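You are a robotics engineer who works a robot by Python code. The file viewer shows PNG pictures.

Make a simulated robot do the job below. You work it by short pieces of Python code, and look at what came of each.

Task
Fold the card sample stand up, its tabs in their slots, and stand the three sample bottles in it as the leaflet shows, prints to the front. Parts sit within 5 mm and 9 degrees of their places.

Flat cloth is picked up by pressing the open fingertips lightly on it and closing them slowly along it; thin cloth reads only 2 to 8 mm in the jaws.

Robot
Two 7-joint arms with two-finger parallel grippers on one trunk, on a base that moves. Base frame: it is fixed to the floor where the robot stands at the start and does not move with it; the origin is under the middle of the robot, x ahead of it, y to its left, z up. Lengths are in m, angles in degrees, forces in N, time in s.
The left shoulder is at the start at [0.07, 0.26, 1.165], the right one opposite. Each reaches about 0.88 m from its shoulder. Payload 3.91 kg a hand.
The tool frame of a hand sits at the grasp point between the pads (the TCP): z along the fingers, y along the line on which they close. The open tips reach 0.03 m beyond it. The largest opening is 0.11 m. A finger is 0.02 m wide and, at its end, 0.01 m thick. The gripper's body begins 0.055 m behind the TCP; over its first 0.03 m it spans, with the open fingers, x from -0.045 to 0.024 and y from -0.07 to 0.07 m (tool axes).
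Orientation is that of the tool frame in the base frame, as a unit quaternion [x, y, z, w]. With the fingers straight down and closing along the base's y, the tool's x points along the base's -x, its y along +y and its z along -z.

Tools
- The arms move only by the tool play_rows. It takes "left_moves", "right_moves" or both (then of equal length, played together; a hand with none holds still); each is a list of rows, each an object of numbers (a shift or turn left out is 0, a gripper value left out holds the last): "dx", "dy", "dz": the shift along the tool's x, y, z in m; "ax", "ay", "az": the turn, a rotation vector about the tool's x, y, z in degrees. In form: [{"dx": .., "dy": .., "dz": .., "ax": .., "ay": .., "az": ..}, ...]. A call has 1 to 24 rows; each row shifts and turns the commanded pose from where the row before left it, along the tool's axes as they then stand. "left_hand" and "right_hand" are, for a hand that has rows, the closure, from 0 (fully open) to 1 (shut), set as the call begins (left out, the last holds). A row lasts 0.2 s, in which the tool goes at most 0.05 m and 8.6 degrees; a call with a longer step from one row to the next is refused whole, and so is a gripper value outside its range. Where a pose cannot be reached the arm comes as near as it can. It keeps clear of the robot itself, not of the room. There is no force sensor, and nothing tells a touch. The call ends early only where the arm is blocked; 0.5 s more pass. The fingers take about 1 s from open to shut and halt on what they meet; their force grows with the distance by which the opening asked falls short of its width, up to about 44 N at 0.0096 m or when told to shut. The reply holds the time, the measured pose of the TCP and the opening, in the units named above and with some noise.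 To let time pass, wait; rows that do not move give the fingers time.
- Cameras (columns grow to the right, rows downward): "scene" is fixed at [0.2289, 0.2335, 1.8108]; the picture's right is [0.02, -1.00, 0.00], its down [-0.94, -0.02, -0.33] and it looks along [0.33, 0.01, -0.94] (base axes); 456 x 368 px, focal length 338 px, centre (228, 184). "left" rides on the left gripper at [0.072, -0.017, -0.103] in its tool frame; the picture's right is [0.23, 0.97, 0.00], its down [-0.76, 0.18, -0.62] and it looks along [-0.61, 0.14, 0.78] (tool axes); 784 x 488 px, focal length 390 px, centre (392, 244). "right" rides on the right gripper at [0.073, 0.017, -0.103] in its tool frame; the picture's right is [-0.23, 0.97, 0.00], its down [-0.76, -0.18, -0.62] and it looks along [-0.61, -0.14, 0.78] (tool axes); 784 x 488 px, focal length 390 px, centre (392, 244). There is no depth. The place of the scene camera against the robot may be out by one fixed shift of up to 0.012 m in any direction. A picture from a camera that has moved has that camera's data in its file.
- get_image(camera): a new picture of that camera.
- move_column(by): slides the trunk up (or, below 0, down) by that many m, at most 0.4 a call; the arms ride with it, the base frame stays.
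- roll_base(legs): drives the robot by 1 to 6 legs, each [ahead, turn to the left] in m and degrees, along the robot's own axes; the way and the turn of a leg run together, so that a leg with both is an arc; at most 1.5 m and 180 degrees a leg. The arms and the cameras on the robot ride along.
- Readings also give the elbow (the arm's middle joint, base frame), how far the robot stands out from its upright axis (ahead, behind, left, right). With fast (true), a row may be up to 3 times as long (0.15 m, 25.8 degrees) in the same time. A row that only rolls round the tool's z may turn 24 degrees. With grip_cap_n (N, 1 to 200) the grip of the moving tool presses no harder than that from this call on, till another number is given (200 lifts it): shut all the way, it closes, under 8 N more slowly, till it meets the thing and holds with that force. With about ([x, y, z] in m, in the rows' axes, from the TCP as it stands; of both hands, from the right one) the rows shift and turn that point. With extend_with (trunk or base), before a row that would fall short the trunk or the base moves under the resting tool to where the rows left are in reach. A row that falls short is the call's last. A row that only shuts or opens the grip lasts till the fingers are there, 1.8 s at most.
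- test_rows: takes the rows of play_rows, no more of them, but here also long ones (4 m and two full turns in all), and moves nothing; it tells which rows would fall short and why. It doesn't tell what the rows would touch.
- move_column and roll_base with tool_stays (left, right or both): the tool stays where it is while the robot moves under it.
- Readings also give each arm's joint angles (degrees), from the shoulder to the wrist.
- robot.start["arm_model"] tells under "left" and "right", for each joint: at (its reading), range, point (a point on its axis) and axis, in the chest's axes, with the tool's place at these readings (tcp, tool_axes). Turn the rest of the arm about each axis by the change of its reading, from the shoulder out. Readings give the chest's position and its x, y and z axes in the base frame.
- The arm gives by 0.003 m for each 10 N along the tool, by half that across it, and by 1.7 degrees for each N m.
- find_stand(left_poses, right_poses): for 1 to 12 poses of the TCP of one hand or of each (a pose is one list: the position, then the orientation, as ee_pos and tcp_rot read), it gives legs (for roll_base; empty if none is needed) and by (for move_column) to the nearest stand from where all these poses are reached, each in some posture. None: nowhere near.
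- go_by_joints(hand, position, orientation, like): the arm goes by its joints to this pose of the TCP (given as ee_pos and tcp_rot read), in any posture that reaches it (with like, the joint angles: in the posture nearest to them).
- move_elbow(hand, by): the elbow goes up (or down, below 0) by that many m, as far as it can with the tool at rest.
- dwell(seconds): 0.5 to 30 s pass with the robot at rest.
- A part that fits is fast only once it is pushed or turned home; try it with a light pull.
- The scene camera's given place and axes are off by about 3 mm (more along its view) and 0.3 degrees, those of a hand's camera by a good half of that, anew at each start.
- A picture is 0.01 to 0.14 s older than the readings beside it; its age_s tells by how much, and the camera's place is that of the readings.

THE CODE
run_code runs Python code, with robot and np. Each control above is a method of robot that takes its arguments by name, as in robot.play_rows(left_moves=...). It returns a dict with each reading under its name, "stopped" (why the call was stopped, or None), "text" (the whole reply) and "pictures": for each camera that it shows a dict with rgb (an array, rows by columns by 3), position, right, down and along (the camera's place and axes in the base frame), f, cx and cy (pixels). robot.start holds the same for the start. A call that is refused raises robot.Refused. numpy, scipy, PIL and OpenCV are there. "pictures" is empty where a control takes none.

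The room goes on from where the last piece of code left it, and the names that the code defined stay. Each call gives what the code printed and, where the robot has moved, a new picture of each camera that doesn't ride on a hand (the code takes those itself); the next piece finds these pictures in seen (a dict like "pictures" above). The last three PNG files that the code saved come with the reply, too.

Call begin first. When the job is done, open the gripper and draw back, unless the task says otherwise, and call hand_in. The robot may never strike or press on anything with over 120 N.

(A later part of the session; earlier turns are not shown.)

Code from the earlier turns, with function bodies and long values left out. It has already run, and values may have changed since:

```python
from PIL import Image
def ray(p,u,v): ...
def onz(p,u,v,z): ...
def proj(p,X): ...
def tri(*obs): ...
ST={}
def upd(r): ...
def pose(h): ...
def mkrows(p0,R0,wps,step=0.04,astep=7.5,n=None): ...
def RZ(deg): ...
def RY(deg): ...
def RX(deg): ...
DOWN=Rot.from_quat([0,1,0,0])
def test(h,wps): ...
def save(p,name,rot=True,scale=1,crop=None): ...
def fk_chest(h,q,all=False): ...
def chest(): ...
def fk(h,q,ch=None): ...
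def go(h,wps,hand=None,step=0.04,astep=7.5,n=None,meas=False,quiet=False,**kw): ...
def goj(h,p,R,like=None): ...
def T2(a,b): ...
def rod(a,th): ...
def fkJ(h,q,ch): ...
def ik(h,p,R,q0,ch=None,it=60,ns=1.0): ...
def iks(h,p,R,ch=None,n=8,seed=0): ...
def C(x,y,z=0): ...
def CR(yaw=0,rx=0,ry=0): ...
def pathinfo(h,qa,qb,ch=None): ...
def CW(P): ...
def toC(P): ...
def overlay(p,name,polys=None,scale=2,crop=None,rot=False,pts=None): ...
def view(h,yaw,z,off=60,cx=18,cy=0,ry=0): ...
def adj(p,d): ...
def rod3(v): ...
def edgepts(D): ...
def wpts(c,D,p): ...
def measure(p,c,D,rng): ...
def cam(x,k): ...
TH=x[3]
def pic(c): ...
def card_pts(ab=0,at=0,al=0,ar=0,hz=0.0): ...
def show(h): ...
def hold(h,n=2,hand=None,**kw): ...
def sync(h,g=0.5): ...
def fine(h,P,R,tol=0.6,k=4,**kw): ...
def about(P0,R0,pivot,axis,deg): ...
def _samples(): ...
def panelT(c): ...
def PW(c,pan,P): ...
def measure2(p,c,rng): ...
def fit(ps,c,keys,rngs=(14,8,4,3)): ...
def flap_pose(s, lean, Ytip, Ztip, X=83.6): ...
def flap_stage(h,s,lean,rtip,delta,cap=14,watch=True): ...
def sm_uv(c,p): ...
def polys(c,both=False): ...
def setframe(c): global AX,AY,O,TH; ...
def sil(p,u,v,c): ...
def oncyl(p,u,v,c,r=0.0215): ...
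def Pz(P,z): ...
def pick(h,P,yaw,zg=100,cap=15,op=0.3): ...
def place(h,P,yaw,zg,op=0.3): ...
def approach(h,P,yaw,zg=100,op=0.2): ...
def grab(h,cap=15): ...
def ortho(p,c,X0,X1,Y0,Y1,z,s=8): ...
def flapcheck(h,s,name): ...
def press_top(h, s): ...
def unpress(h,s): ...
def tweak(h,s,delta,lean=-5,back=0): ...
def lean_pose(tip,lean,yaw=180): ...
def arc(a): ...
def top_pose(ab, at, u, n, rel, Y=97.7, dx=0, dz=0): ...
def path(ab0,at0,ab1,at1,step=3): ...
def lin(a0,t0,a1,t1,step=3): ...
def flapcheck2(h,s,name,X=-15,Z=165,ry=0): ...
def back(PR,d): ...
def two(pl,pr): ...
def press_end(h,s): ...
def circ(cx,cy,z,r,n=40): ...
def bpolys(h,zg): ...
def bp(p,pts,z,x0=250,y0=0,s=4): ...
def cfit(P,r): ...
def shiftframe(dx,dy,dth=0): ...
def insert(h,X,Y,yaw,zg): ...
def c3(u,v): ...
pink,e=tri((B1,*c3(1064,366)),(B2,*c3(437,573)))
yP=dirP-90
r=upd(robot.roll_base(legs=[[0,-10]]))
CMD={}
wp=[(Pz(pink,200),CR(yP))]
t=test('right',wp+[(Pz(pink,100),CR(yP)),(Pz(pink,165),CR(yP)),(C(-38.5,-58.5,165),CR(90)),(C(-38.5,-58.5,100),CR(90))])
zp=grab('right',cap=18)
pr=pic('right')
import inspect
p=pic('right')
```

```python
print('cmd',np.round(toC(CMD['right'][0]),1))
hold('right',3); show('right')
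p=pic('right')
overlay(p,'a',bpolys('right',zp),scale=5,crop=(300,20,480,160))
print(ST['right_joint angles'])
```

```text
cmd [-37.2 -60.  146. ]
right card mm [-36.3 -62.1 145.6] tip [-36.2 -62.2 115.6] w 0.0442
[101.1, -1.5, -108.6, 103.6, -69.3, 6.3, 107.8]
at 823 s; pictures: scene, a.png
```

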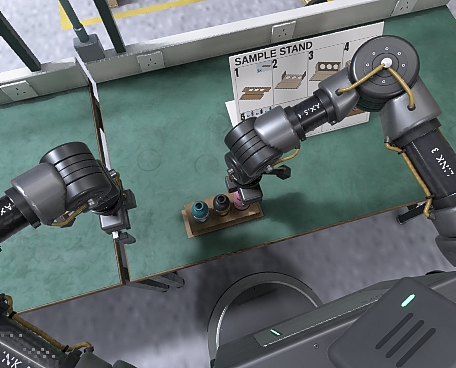

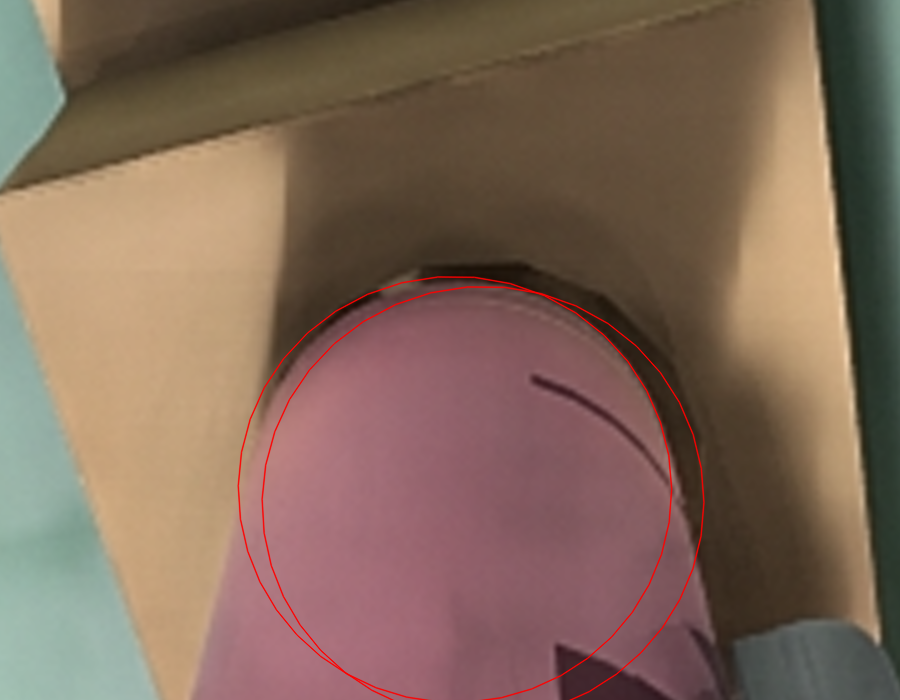

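```python
go('right',(C(-38.7,-59.3,145.5),CR(90)),quiet=True);hold('right',2); show('right')
p=pic('right')
save(p,'a',rot=False,scale=5,crop=(300,20,480,160))
```

```text
right card mm [-39.3 -59.7 145.1] tip [-39.2 -59.7 115.1] w 0.0442
at 824 s; pictures: scene, a.png
```

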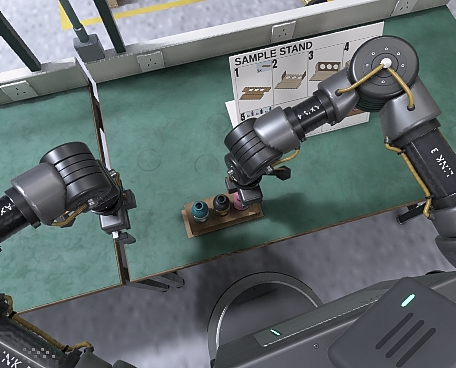

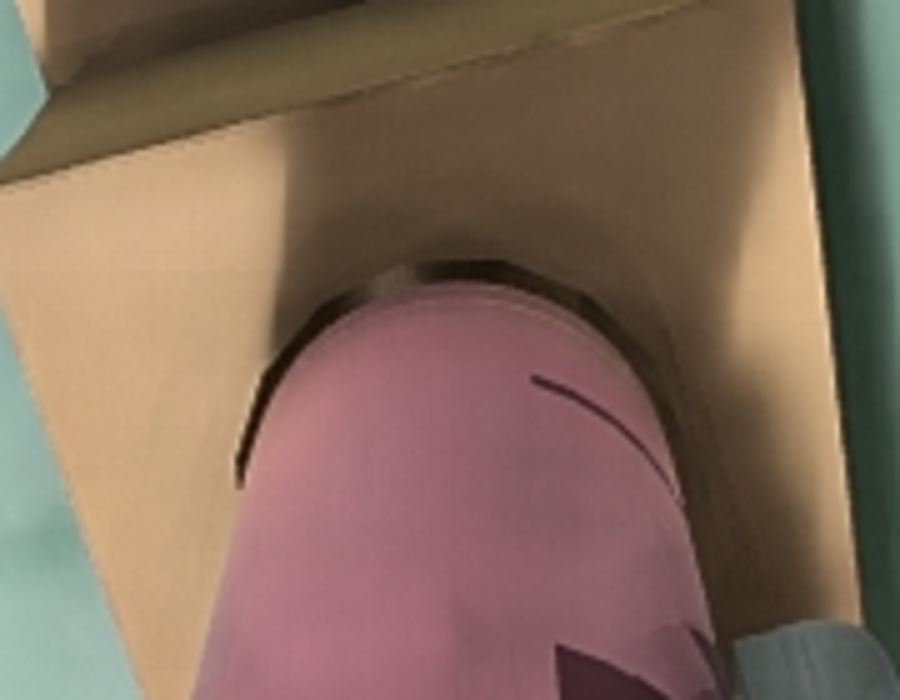

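```python
ok=insert('right',-38.4,-59.7,90,zp)
print(ok)
p=pic('right')
save(p,'a',rot=False,scale=1.5)
```

```text
141.6 [-37.1 -61.  141.1]
135.6 [-37.7 -59.4 134.9]
119.6 [-37.8 -61.2 118.6]
107.6 [-37.6 -61.9 105.9]
right card mm [-37.3 -59.4 103. ] tip [-37.2 -59.5  73. ] w 0.0442
True
at 832 s; pictures: scene, a.png
```

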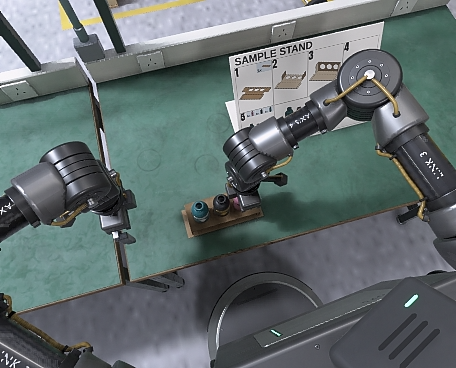

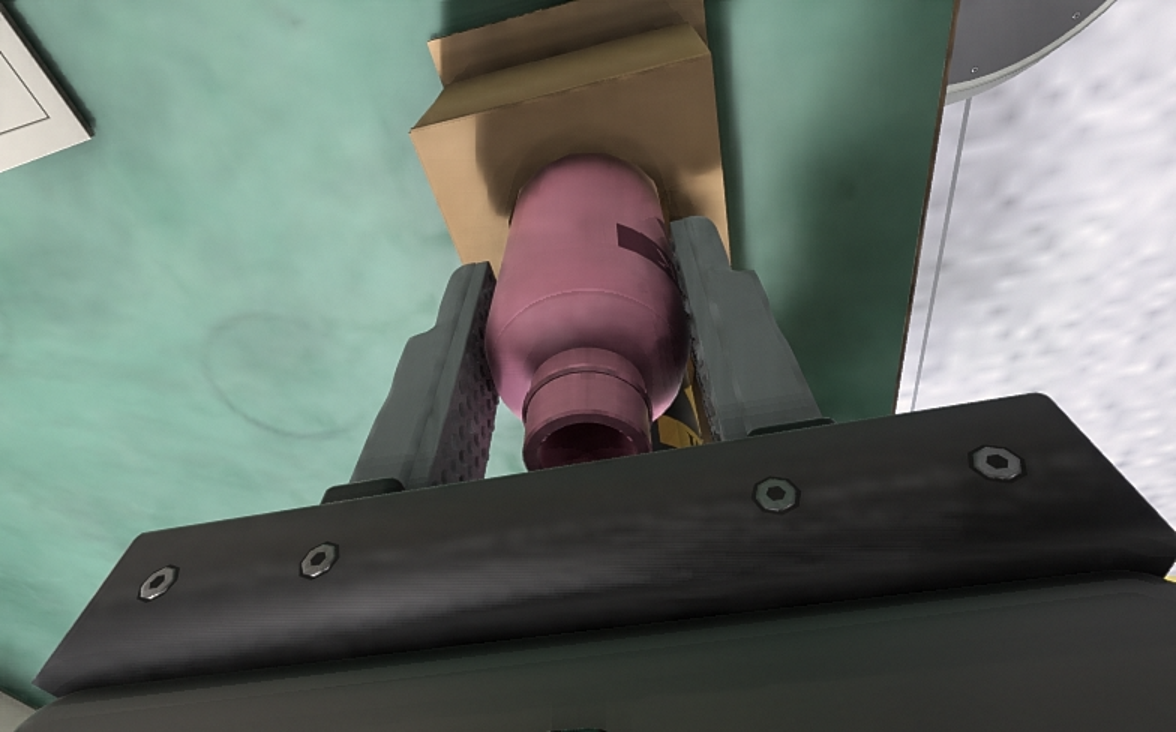

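```python
go('right',(C(-38.2,-59.7,zp+0.8),CR(90)),step=0.002,quiet=True);hold('right',2);show('right')
hold('right',7,hand=0.35);show('right')
go('right',(C(-38.2,-59.7,200),CR(90)),step=0.012,quiet=True);hold('right',2);show('right')
p=pic('right')
save(p,'a',rot=False,scale=1.5)
```

```text
right card mm [-37.3 -59.4 103. ] tip [-37.2 -59.5  73. ] w 0.0442
right card mm [-38.  -60.7  99.5] tip [-37.9 -60.6  69.5] w 0.0713
right card mm [-35.9 -62.2 198.7] tip [-35.8 -62.1 168.7] w 0.0713
at 838 s; pictures: scene, a.png
```

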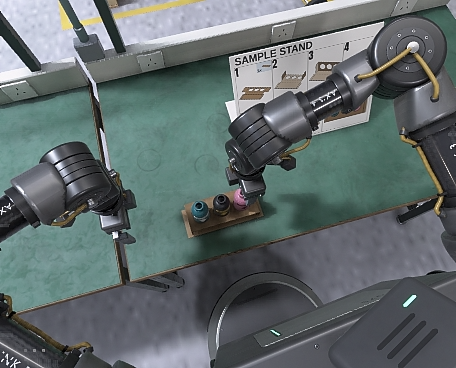

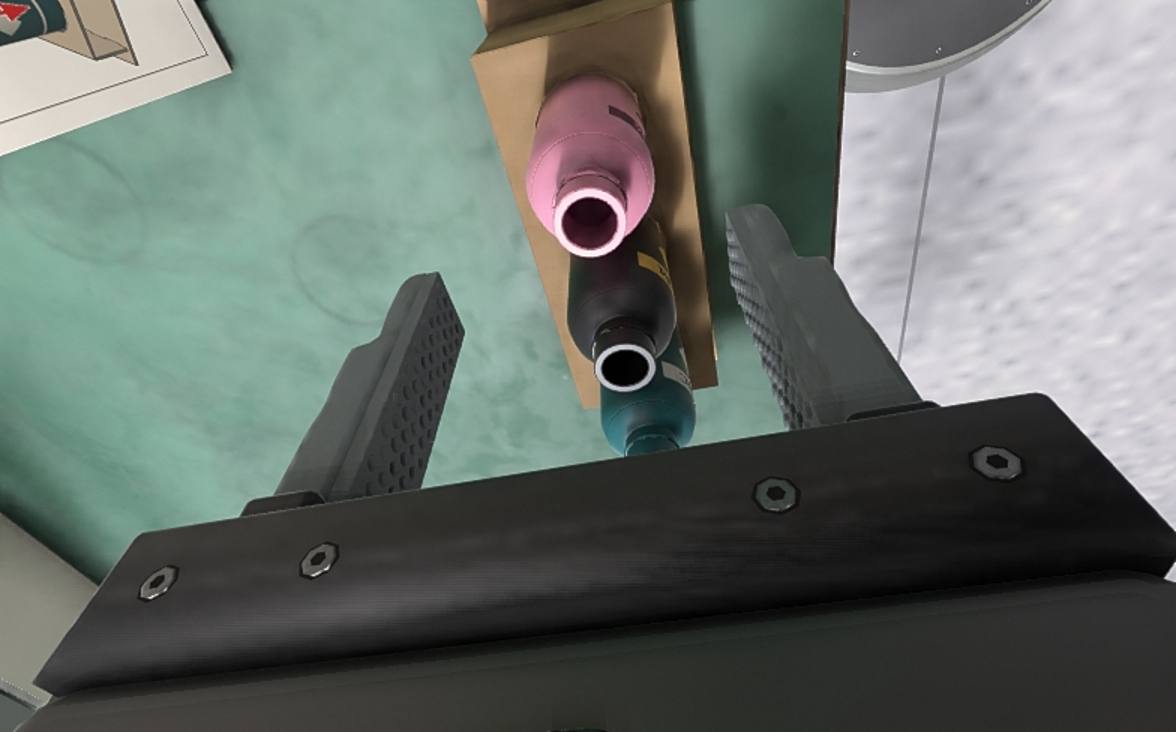

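```python
def VR(yaw,tilt): return RZ(TH+yaw)*RY(tilt)*DOWN
for yaw,tilt in ((20,0),(20,-20),(20,20)):
    R=VR(yaw,tilt); P=C(-130,-40,200)
    cam=P+R.apply([0.073,0.017,-0.103]); al=R.apply([-0.61,-0.14,0.78])
    print(yaw,tilt,'cam',np.round(toC(cam)),'along',np.round(RZ(-TH).apply(al),2),'z',np.round(RZ(-TH).apply(R.apply([0,0,1])),2))
test('right',[(C(-60,-70,230),CR(90)),(C(-130,-50,230),VR(25,0))])
test('left',[(C(-60,200,230),CR(270)),(C(-130,80,230),VR(335,0))])
```

```text
20 0 cam [-204.  -49.  303.] along [ 0.62  0.08 -0.78] z [ 0.  0. -1.]
20 -20 cam [-233.  -60.  272.] along [ 0.84  0.16 -0.52] z [ 0.32  0.12 -0.94]
20 20 cam [-167.  -35.  322.] along [ 0.34 -0.03 -0.94] z [-0.32 -0.12 -0.94]
at 838 s; pictures: scene
```

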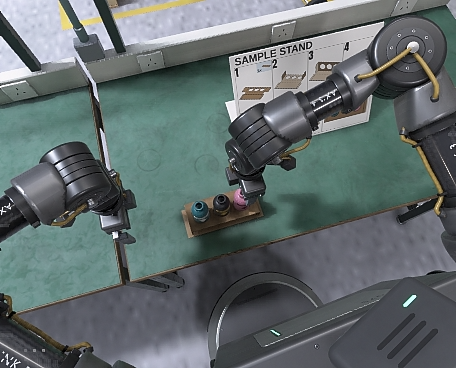

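```python
for h,wps in (('right',[(C(-60,-70,230),CR(90)),(C(-130,-50,230),VR(25,0))]),
 ('right',[(C(-60,-70,230),CR(90)),(C(-110,-50,230),VR(25,-15))]),
 ('right',[(C(-60,-70,230),CR(90)),(C(-110,-70,200),VR(45,-15))]),
 ('left',[(C(-60,200,230),CR(270)),(C(-130,80,230),VR(335,0))]),
 ('left',[(C(-60,200,230),CR(270)),(C(-110,60,210),VR(335,-20))]),
 ('left',[(C(-60,200,230),CR(270)),(C(-110,30,210),VR(348,-20))])):
    print(h,test(h,wps)); print()
```

```text
right right hand would fall short: row 2 (row 2: joint 5, 7 at its end (1 is at the shoulder); short by 0.02 m and 16.0 degrees; another posture of the arm reaches the last pose; with extend_with the robot looks for a place from which the rows are in reach)

right right hand would fall short: row 2 (row 2: joint 5, 7 at its end (1 is at the shoulder); short by 0.017 m and 21.0 degrees; another posture of the arm reaches the last pose; with extend_with the robot looks for a place from which the rows are in reach)

right right hand would fall short: row 2 (row 2: joint 5, 7 at its end (1 is at the shoulder); short by 0.005 m and 4.0 degrees; the last pose is in reach with the trunk moved by 0.1 m; with extend_with the robot looks for a place from which the rows are in reach)

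left left hand would fall short: row 2 (row 2: joint 7 at its end (1 is at the shoulder); short by 0.01 m and 4.0 degrees; the last pose is in reach with the trunk moved by -0.2 m; with extend_with the robot looks for a place from which the rows are in reach)

left left hand would fall short: row 2 (row 2: joint 3, 4 at its end (1 is at the shoulder); short by 0.026 m and 12.0 degrees; the last pose is in reach with the trunk moved by 0.1 m; with extend_with the robot looks for a place from which the rows are in reach)

left left hand would fall short: row 2 (row 2: joint 3, 4, 7 at its end (1 is at the shoulder); short by 0.041 m and 19.0 degrees; another posture of the arm reaches the last pose; with extend_with the robot looks for a place from which the rows are in reach)
at 838 s; pictures: scene
```

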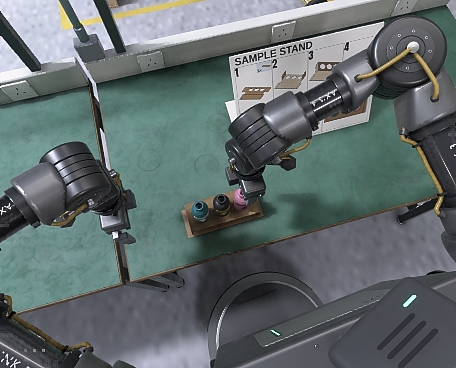

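```python
cands=[(C(-110,-70,205),VR(52,-15)),(C(-110,-70,205),VR(55,-15)),(C(-110,-70,205),VR(50,0))]
for c in cands:
    t=test('right',[(C(-60,-70,225),CR(90)),c]); print(t)
    if 'short' not in t:
        go('right',[(C(-38,-62,225),CR(90)),(C(-60,-70,225),CR(90)),c],step=0.02); hold('right',2)
        pR1=pic('right'); save(pR1,'a',rot=False,scale=1.8); break
```

```text
every row is in reach
right at [0.4273 0.1729 1.0551] err mm [-0.7  0.2 -1.1] ang [ 0.5 -0.2 -0.3] w 0.0713 t 839.9 q [106.7, 2.2, -100.9, 132.2, -68.7, -9.7, 170.6]
at 840 s; pictures: scene, a.png
```

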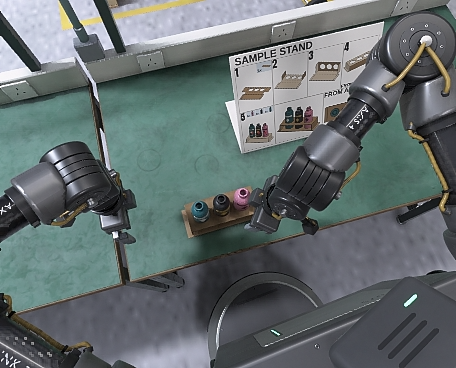

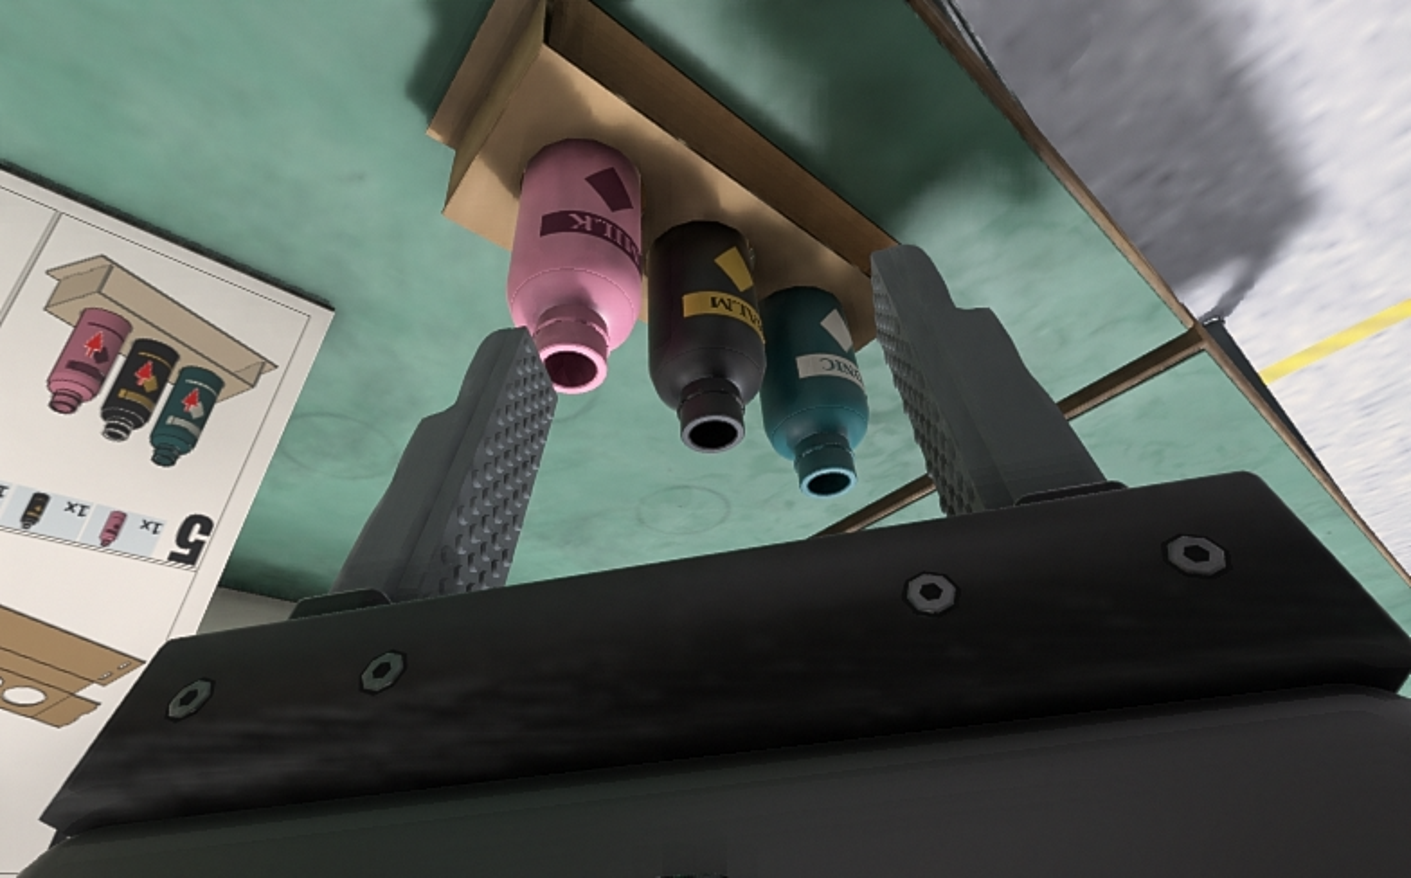

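```python
cands=[(C(-110,110,205),VR(322,-12)),(C(-110,120,205),VR(315,-10)),(C(-110,120,215),VR(315,0)),(C(-110,130,215),VR(305,0))]
for c in cands:
    t=test('left',[(C(-60,200,225),CR(270)),c]); print(t)
    if 'short' not in t:
        go('left',[(C(-60,200,225),CR(270)),c],step=0.02); hold('left',2)
        pL1=pic('left'); save(pL1,'a',rot=False,scale=1.8); break
save(pR1,'b',rot=False,scale=5,crop=(270,60,500,290))
```

```text
every row is in reach
left at [0.374  0.3473 1.0558] err mm [ 1.6  3.4 -0.4] ang [0.2 0.3 0.1] w 0.1101 t 843.5 q [130.5, 17.1, -141.3, 143.7, -34.2, -11.6, 156.4]
at 844 s; pictures: scene, a.png, b.png
```

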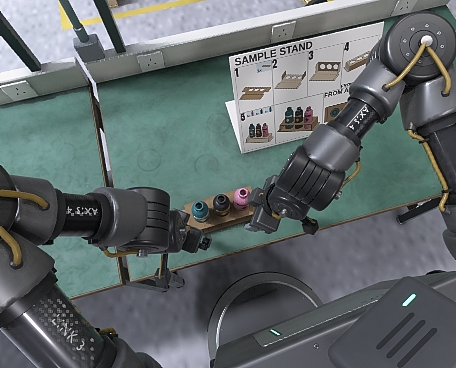

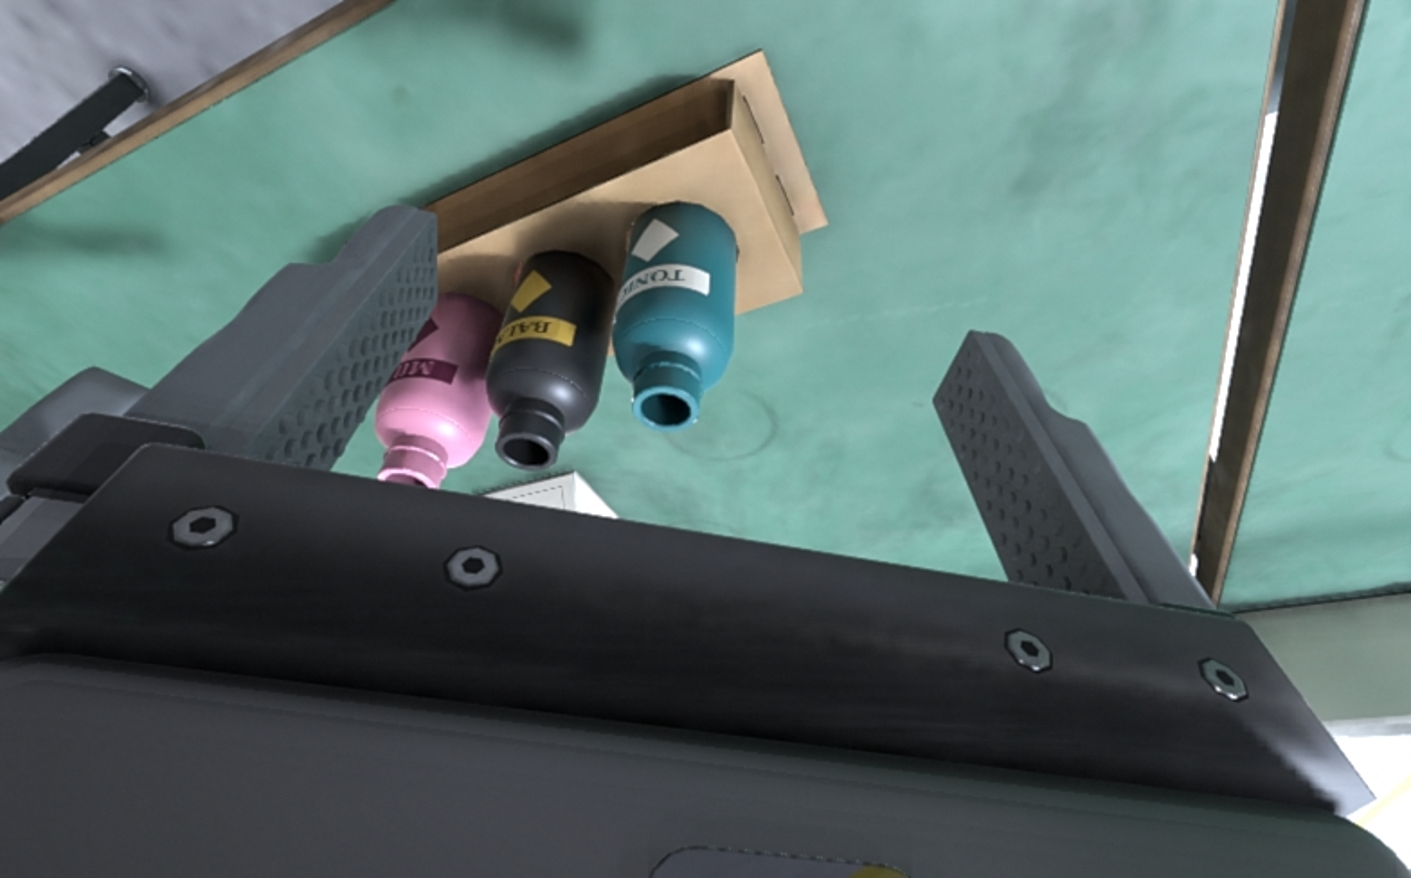

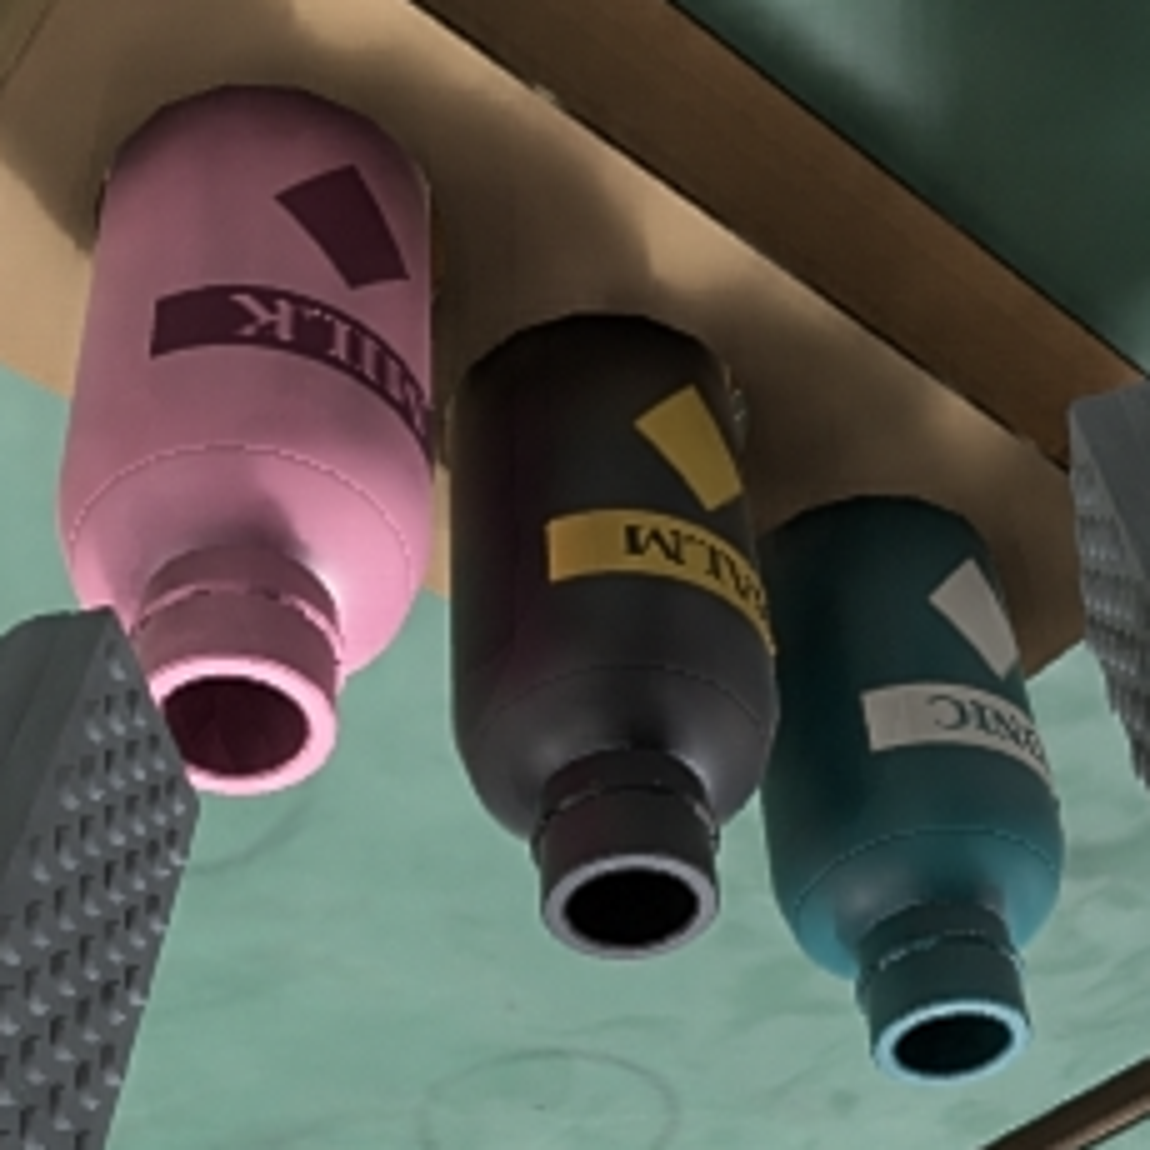

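```python
save(pL1,'a',rot=False,scale=5,crop=(200,90,430,290))
save(pL1,'b',rot=False,scale=7,crop=(360,10,490,190))
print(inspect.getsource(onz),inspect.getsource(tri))
```

```text
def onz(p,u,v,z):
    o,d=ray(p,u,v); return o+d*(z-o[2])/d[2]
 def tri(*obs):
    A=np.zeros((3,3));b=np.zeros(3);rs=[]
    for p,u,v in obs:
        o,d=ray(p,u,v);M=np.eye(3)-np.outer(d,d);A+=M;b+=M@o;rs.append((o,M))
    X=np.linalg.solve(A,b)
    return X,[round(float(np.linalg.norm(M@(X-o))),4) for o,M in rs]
at 844 s; pictures: a.png, b.png
```

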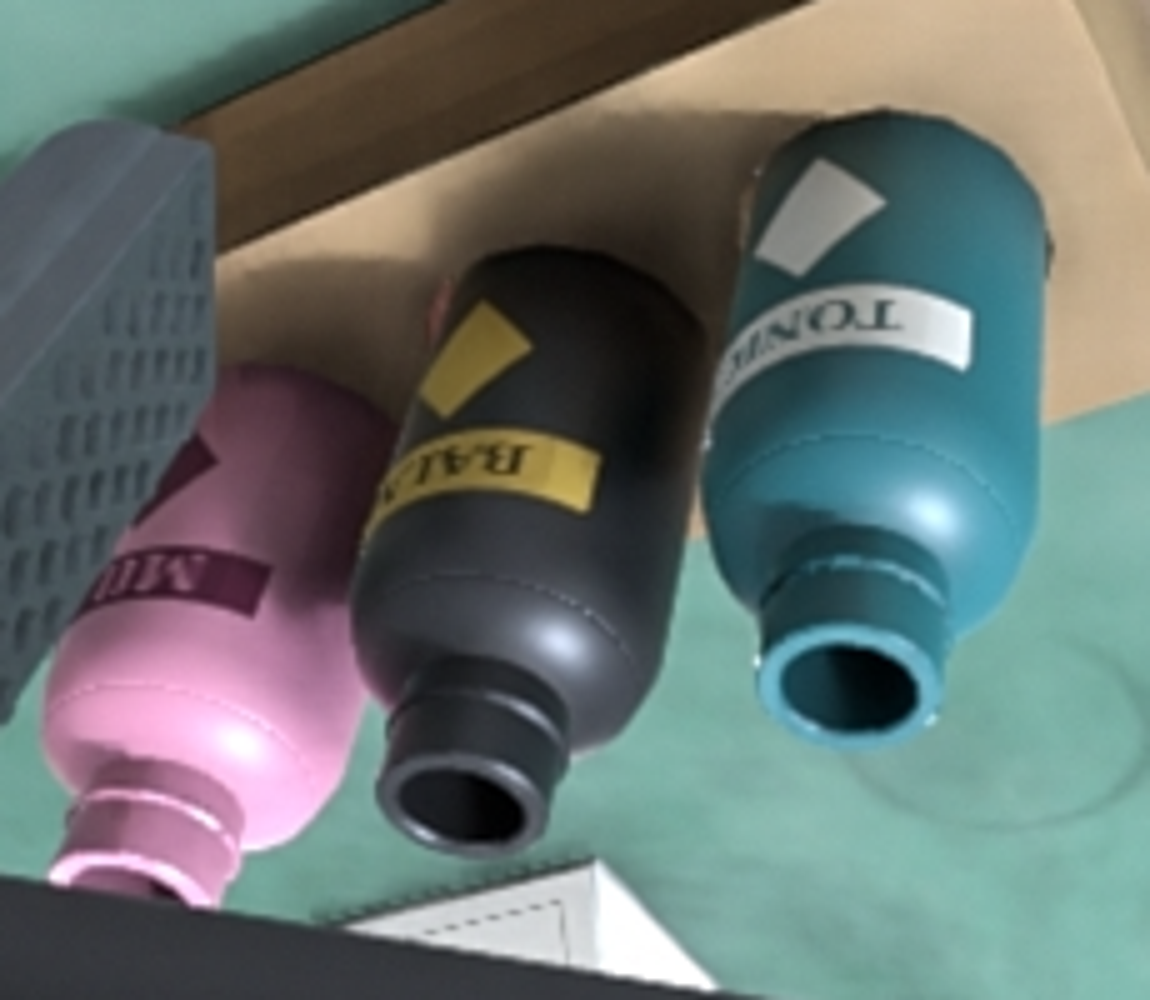

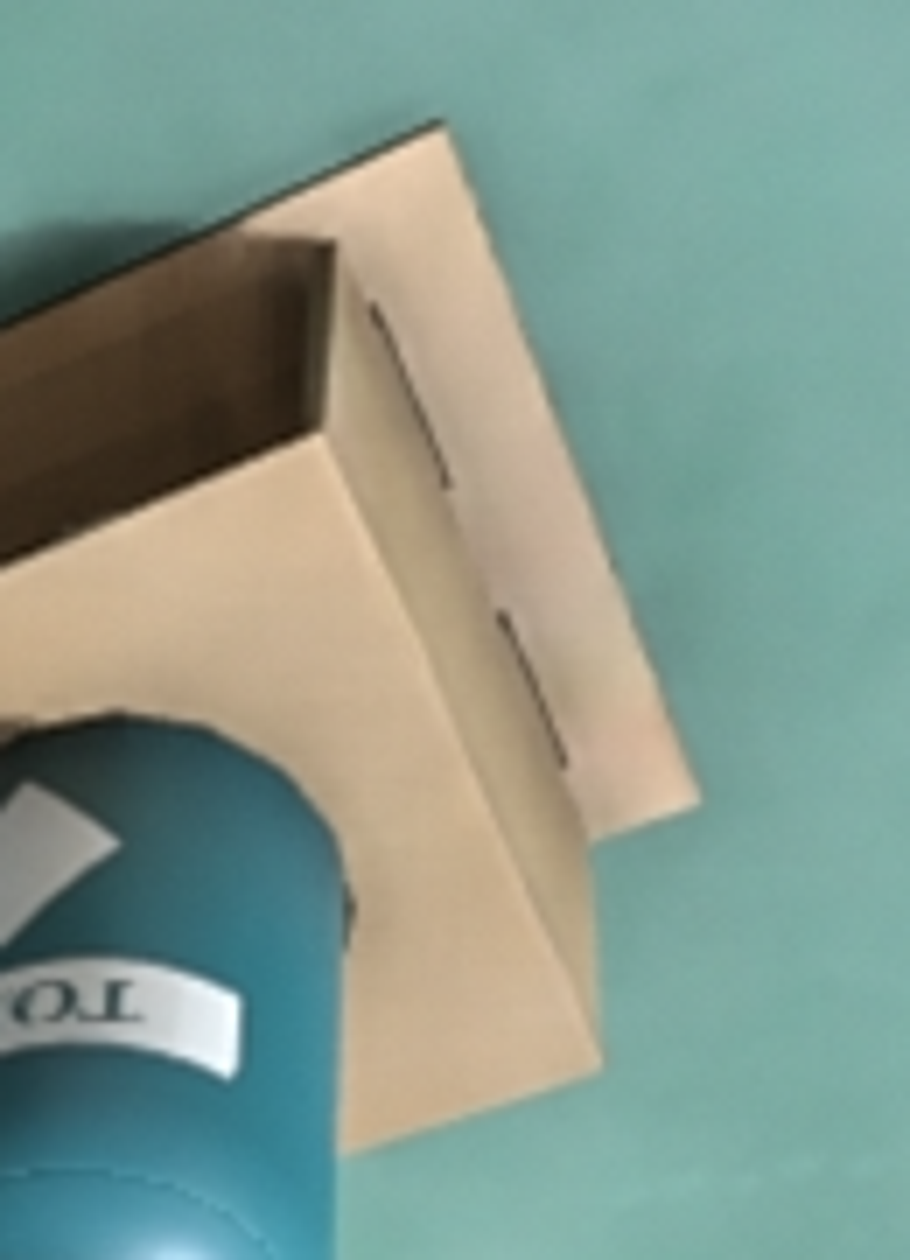

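```python
Lp=lambda u,v:(pL1,200+u/5,90+v/5)
Rp=lambda u,v:(pR1,270+u/5,60+v/5)
for n,l,r in (('teal',(850,686),(951,1040)),('black',(462,804),(630,905))):
    X,e=tri(Lp(*l),Rp(*r)); print(n,'mouth',np.round(toC(X),1),e)
for n,l,r in (('teal bot',(820,157),(972,557)),('teal top',(799,277),(1003,680)),('black bot',(485,299),(693,385)),('black top',(445,418),(708,511))):
    X,e=tri(Lp(*l),Rp(*r)); print(n,np.round(toC(X),1),e)
zt=C(0,0,131)[2]
D={'teal L':(Lp,(850,686),[(820,157),(799,277),(886,203),(755,254),(970,340)]),
'black L':(Lp,(462,804),[(485,299),(445,418),(533,345),(419,393),(594,485)]),
'pink L':(Lp,(135,895),[(217,461),(262,590)]),
'pink R':(Rp,(236,725),[(354,165),(354,290),(275,196),(410,277),(154,328)]),
'black R':(Rp,(630,905),[(693,385),(708,511),(635,424),(742,493),(550,552)]),
'teal R':(Rp,(951,1040),[(972,557),(1003,680),(930,598),(867,722)])}
for n,(f,m,pts) in D.items():
    M=onz(*f(*m),zt); print(n,np.round(toC(M),1),[tuple(np.round((oncyl(*f(*q),M,.0227)[0]%360,oncyl(*f(*q),M,.0227)[1]),1)) for q in pts])
zt2=C(0,0,43.5)[2]
# front edge of top
a=toC(onz(*Lp(217,254),zt2)); b=toC(onz(*Lp(810,2),zt2)); c=toC(onz(pL1,360+322/7,10+433/7,zt2)); print(a,b,c,np.degrees(np.arctan2(*(c-a)[[1,0]])))
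a=toC(onz(*Rp(412,2),zt2)); b=toC(onz(*Rp(1068,472),zt2)); print(a,b,np.degrees(np.arctan2(*(b-a)[[1,0]])))
```

```text
teal mouth [-38.4  58.1 132.4] [0.0005, 0.0005]
black mouth [-36.7  -1.3 132.2] [0.0003, 0.0003]
teal bot [-61.3  57.7  51.3] [0.0008, 0.0008]
teal top [-61.5  57.6  79. ] [0.0008, 0.0008]
black bot [-59.5  -1.3  50.6] [0.0007, 0.0007]
black top [-59.5  -1.5  78. ] [0.0006, 0.0006]
teal L [-36.4  57.1 131. ] [(np.float64(181.3), np.float64(48.8)), (np.float64(182.1), np.float64(76.4)), (np.float64(154.0), np.float64(62.9)), (np.float64(209.4), np.float64(62.0)), (np.float64(120.3), np.float64(86.8))]
black L [-35.1  -2.7 131. ] [(np.float64(179.6), np.float64(49.0)), (np.float64(180.4), np.float64(76.5)), (np.float64(153.0), np.float64(62.2)), (np.float64(207.2), np.float64(63.4)), (np.float64(118.8), np.float64(87.4))]
pink L [-35.5 -60.8 131. ] [(np.float64(157.3), np.float64(62.9)), (np.float64(122.8), np.float64(87.5))]
pink R [-36.3 -59.3 131. ] [(np.float64(181.4), np.float64(48.3)), (np.float64(180.2), np.float64(75.1)), (np.float64(207.5), np.float64(61.5)), (np.float64(154.0), np.float64(61.1)), (np.float64(242.4), np.float64(85.7))]
black R [-35.9  -0.4 131. ] [(np.float64(177.9), np.float64(47.3)), (np.float64(179.2), np.float64(75.5)), (np.float64(206.0), np.float64(61.9)), (np.float64(147.5), np.float64(60.3)), (np.float64(239.9), np.float64(86.7))]
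teal R [-37.7  59.5 131. ] [(np.float64(177.7), np.float64(47.8)), (np.float64(177.7), np.float64(75.7)), (np.float64(206.4), np.float64(62.2)), (np.float64(241.0), np.float64(87.0))]
[-78.4403 -39.6198  43.5   ] [-77.9266  64.6834  43.5   ] [-77.6718  97.1459  43.5   ] 89.67807154645675
[-79.7071 -64.973   43.5   ] [-79.9703  62.8055  43.5   ] 90.11800097664253
at 844 s; pictures: none, as the robot has not moved
```

```python
go('left',[(C(-80,170,240),VR(300,0)),(C(-40,240,260),CR(270))],step=0.03,quiet=True)
w=[(C(-80,-90,205),VR(80,-10)),(C(-50,-125,170),VR(90,-15))]
t=test('right',w);print(t)
if 'short' not in t:
    go('right',w,step=0.02,hand=0.0);hold('right',2)
    pR2=pic('right'); save(pR2,'a',rot=True,scale=1.8)
```

```text
every row is in reach
right at [0.5019 0.1377 1.0195] err mm [-0.2 -1.2 -1.7] ang [ 0.1 -0.3  0.2] w 0.1102 t 848.7 q [99.7, 19.8, -104.6, 122.7, -61.1, -2.6, 104.9]
at 849 s; pictures: scene, a.png
```

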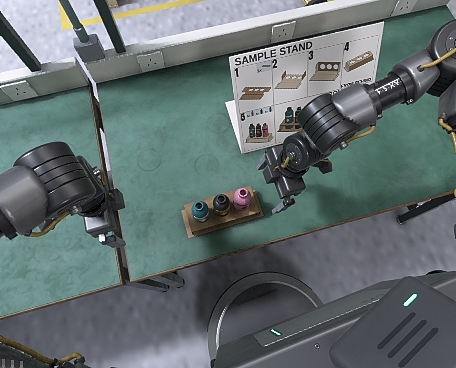

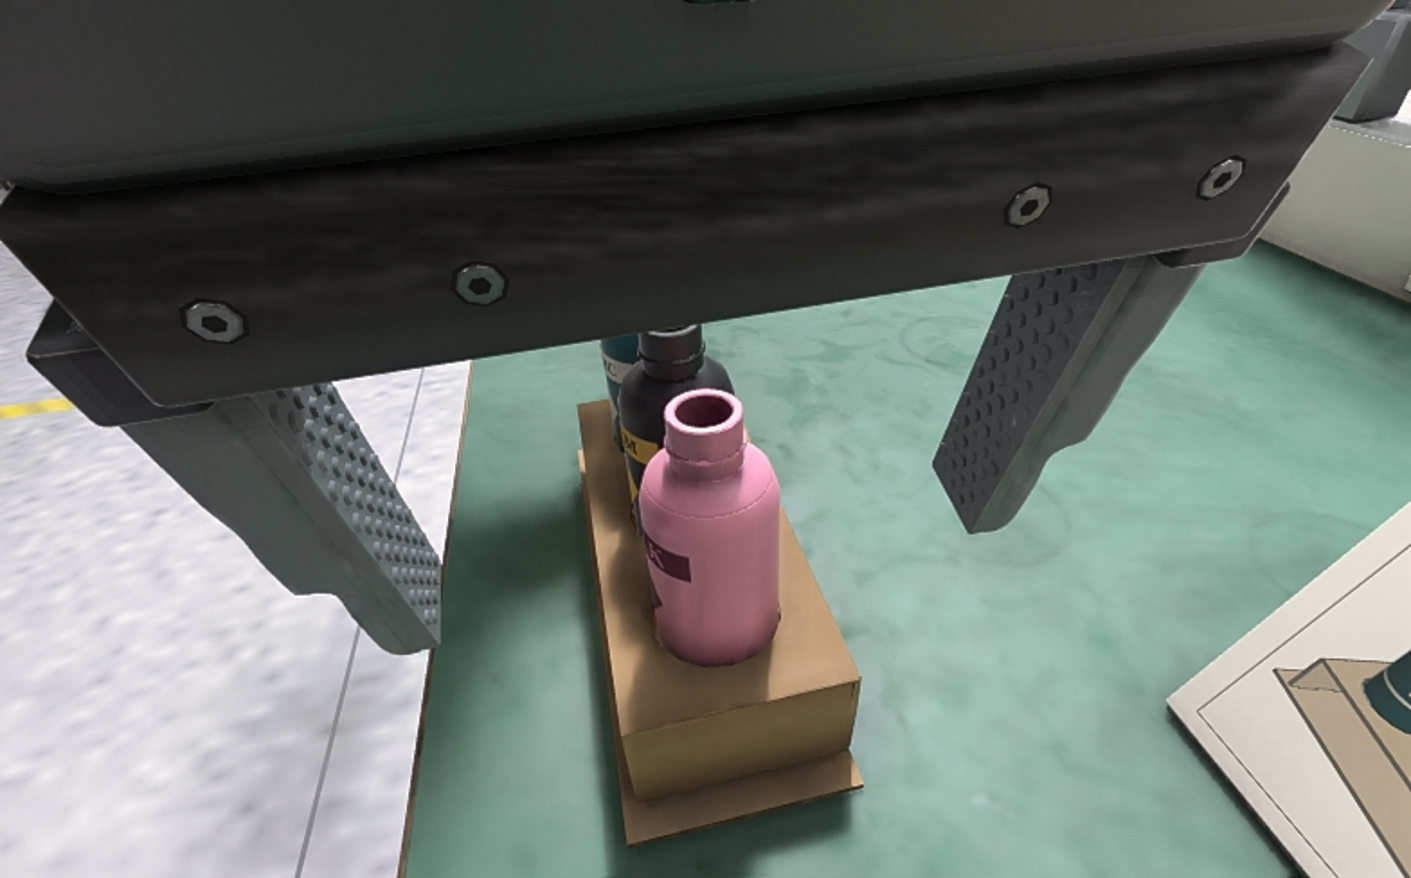

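```python
save(pR2,'a',rot=True,scale=7,crop=(295,10,455,130))
w=[(C(-60,-125,230),VR(90,-5)),(C(-60,-170,250),VR(60,-10))]
t=test('right',w);print(t)
if 'short' not in t:
    go('right',w,step=0.03);hold('right',2)
    pR3=pic('right'); save(pR3,'b',rot=True,scale=1.8)
```

```text
every row is in reach
right at [0.5061 0.0925 1.1016] err mm [-0.4 -0.6  0.4] ang [-0.  -0.5  0.1] w 0.1102 t 851.2 q [112.3, 22.2, -99.9, 132.0, -69.4, 6.1, 144.0]
at 852 s; pictures: scene, a.png, b.png
```

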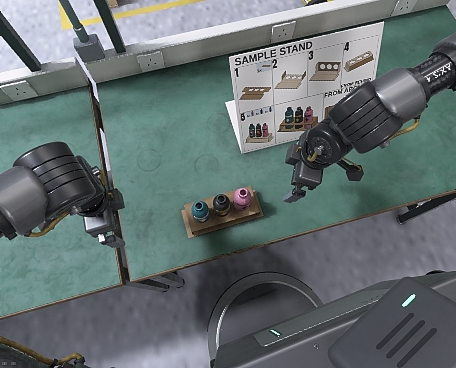

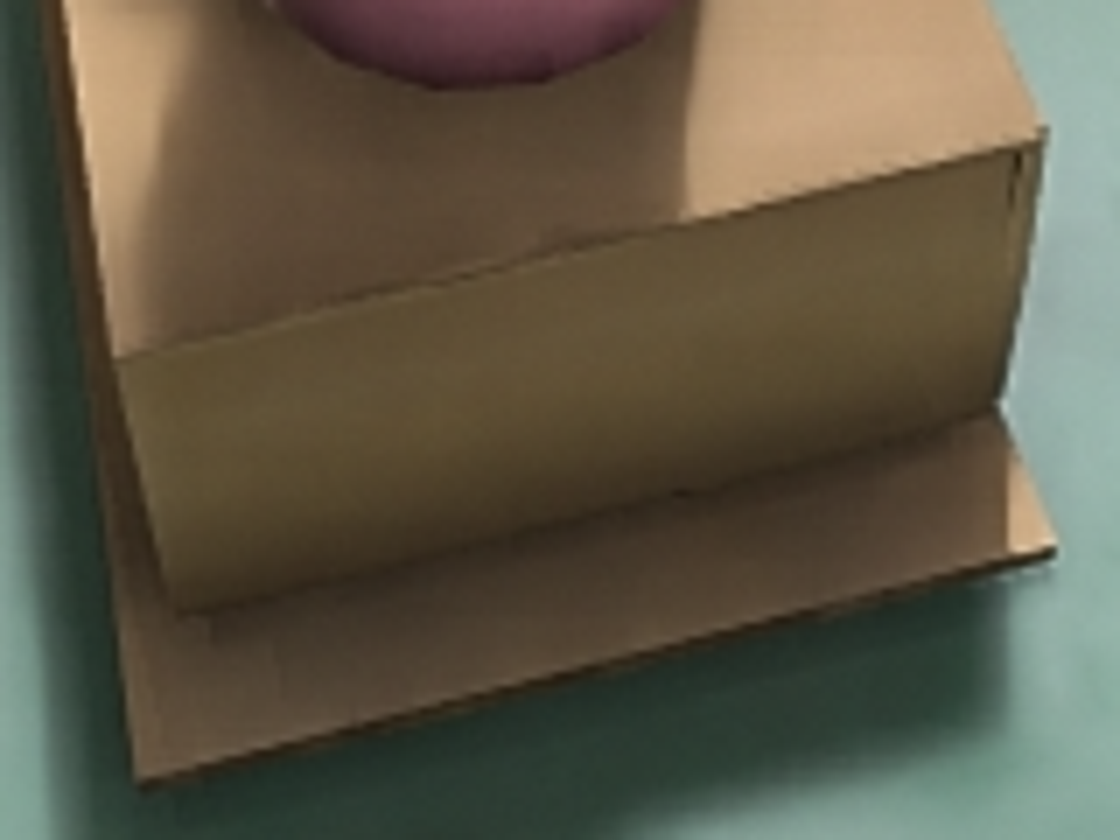

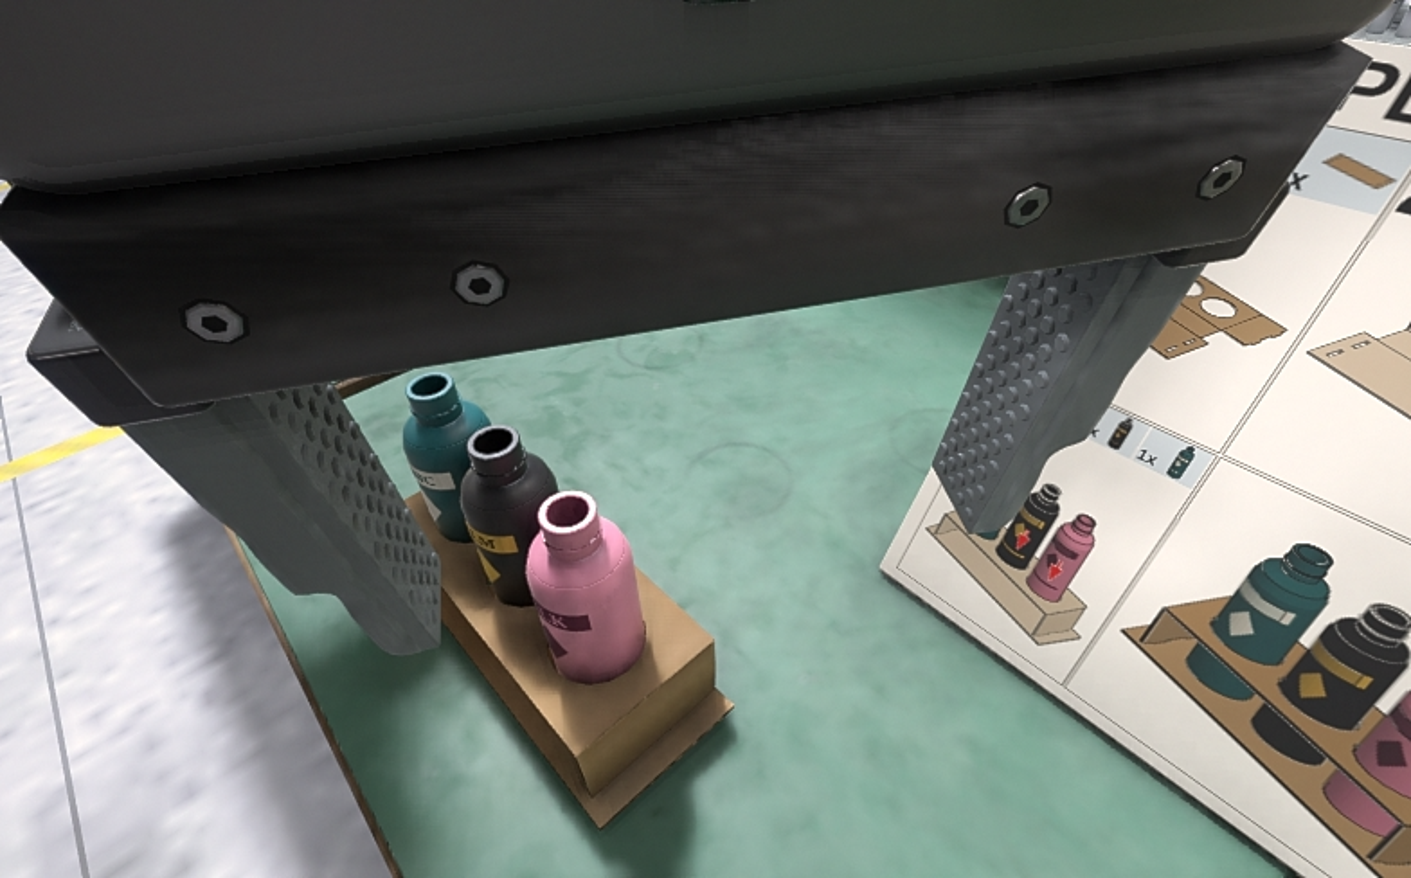

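```python
z0=C(0,0,0)[2];z1=C(0,0,43.5)[2]
R2=lambda x,y:(pR2,455-x/7,130-y/7)
L2=lambda x,y:(pL1,360+x/7,10+y/7)
for n,q,z in (('R base front',R2(138,780),z0),('R base back',R2(1055,548),z0),('R foot front',R2(175,615),z0),('R foot back',R2(1000,403),z0),('R mark',R2(680,493),z0),('R top front',R2(113,358),z1),('R top back',R2(1045,130),z1),
 ('L base front',L2(443,127),z0),('L base back',L2(702,803),z0),('L foot front',L2(337,243),z0),('L foot back',L2(592,840),z0),('L slot1',L2(375,305),z0),('L slot1e',L2(450,488),z0),('L slot2',L2(503,612),z0),('L slot2e',L2(567,768),z0),('L top front',L2(324,433),z1),('L top back',L2(603,1067),z1)):
    print(n,np.round(toC(onz(*q,z)),1))
im=Image.fromarray(pR2['rgb']).crop((295,10,455,90)).resize((1280,640),Image.LANCZOS).rotate(180)
a=np.asarray(im).astype(float); a=np.clip((a-30)*2.6,0,255).astype(np.uint8); Image.fromarray(a).save('a.png')
```

```text
R base front [ -83.3 -114.3    0. ]
R base back [   0.8 -114.7    0. ]
R foot front [ -78.2 -101.1    0. ]
R foot back [   1.2 -100.6    0. ]
R mark [ -30.7 -101.5    0. ]
R top front [ -78.3 -101.5   43.5]
R top back [   2.1 -100.7   43.5]
L base front [-81.8 111.    0. ]
L base back [  2.9 111.1   0. ]
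L foot front [-75.8  96.9   0. ]
L foot back [ 2.5 97.2  0. ]
L slot1 [-68.3  98.    0. ]
L slot1e [-46.5  97.9   0. ]
L slot2 [-30.3  98.    0. ]
L slot2e [-8.2 97.8  0. ]
L top front [-77.6  97.3  43.5]
L top back [ 2.5 96.8 43.5]
at 852 s; pictures: a.png
```

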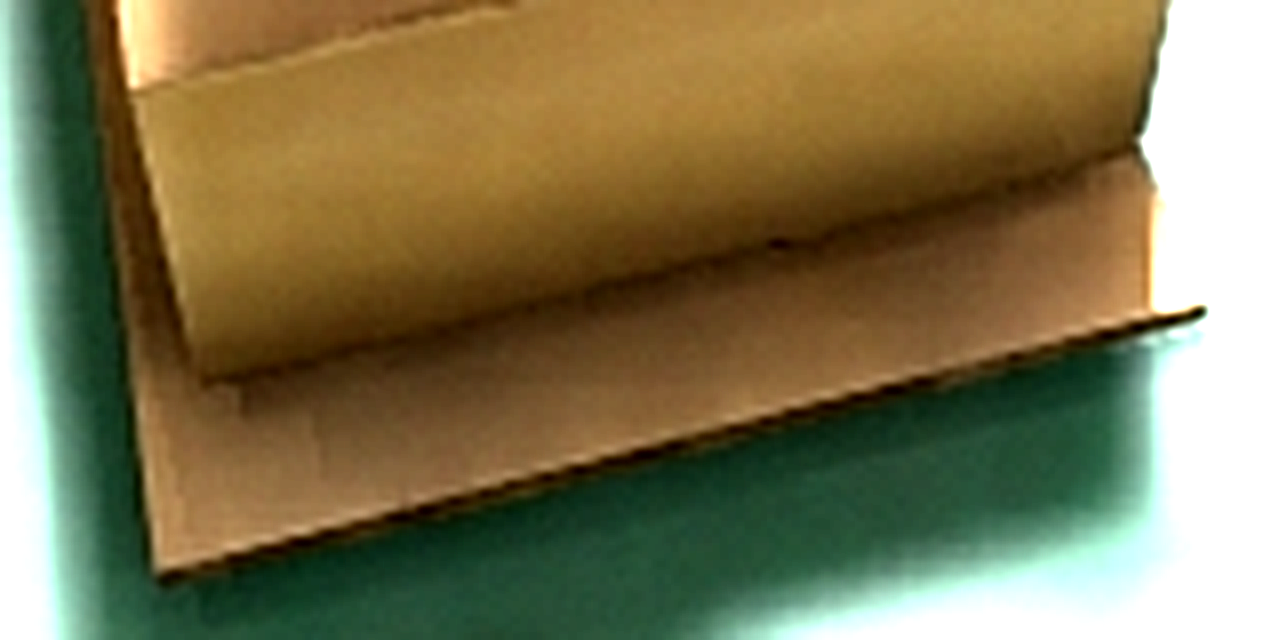

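```python
for h,w in (('right',[(C(-70,-210,300),VR(75,0))]),('left',[(C(-40,260,300),CR(270))])):
    t=test(h,w);print(t)
    if 'short' not in t: go(h,w,step=0.03,hand=0.0)
upd(robot.dwell(seconds=4))
p=pic('scene'); save(p,'a',rot=False,scale=6,crop=(160,160,290,260))
save(pic('right'),'b',rot=True,scale=1.5)
```

```text
every row is in reach
right at [0.5103 0.05   1.1498] err mm [ 1.  -1.9 -1.4] ang [ 0.4 -0.1 -0.1] w 0.1102 t 853.0 q [122.4, 23.9, -102.5, 131.1, -70.7, 22.5, 126.1]
every row is in reach
left at [0.3936 0.5084 1.1507] err mm [ 1.   0.2 -0.5] ang [-0.1  0.1  0.1] w 0.1101 t 854.0 q [132.1, 43.7, -124.7, 120.5, -72.1, 23.4, 68.4]
at 858 s; pictures: scene, a.png, b.png
```

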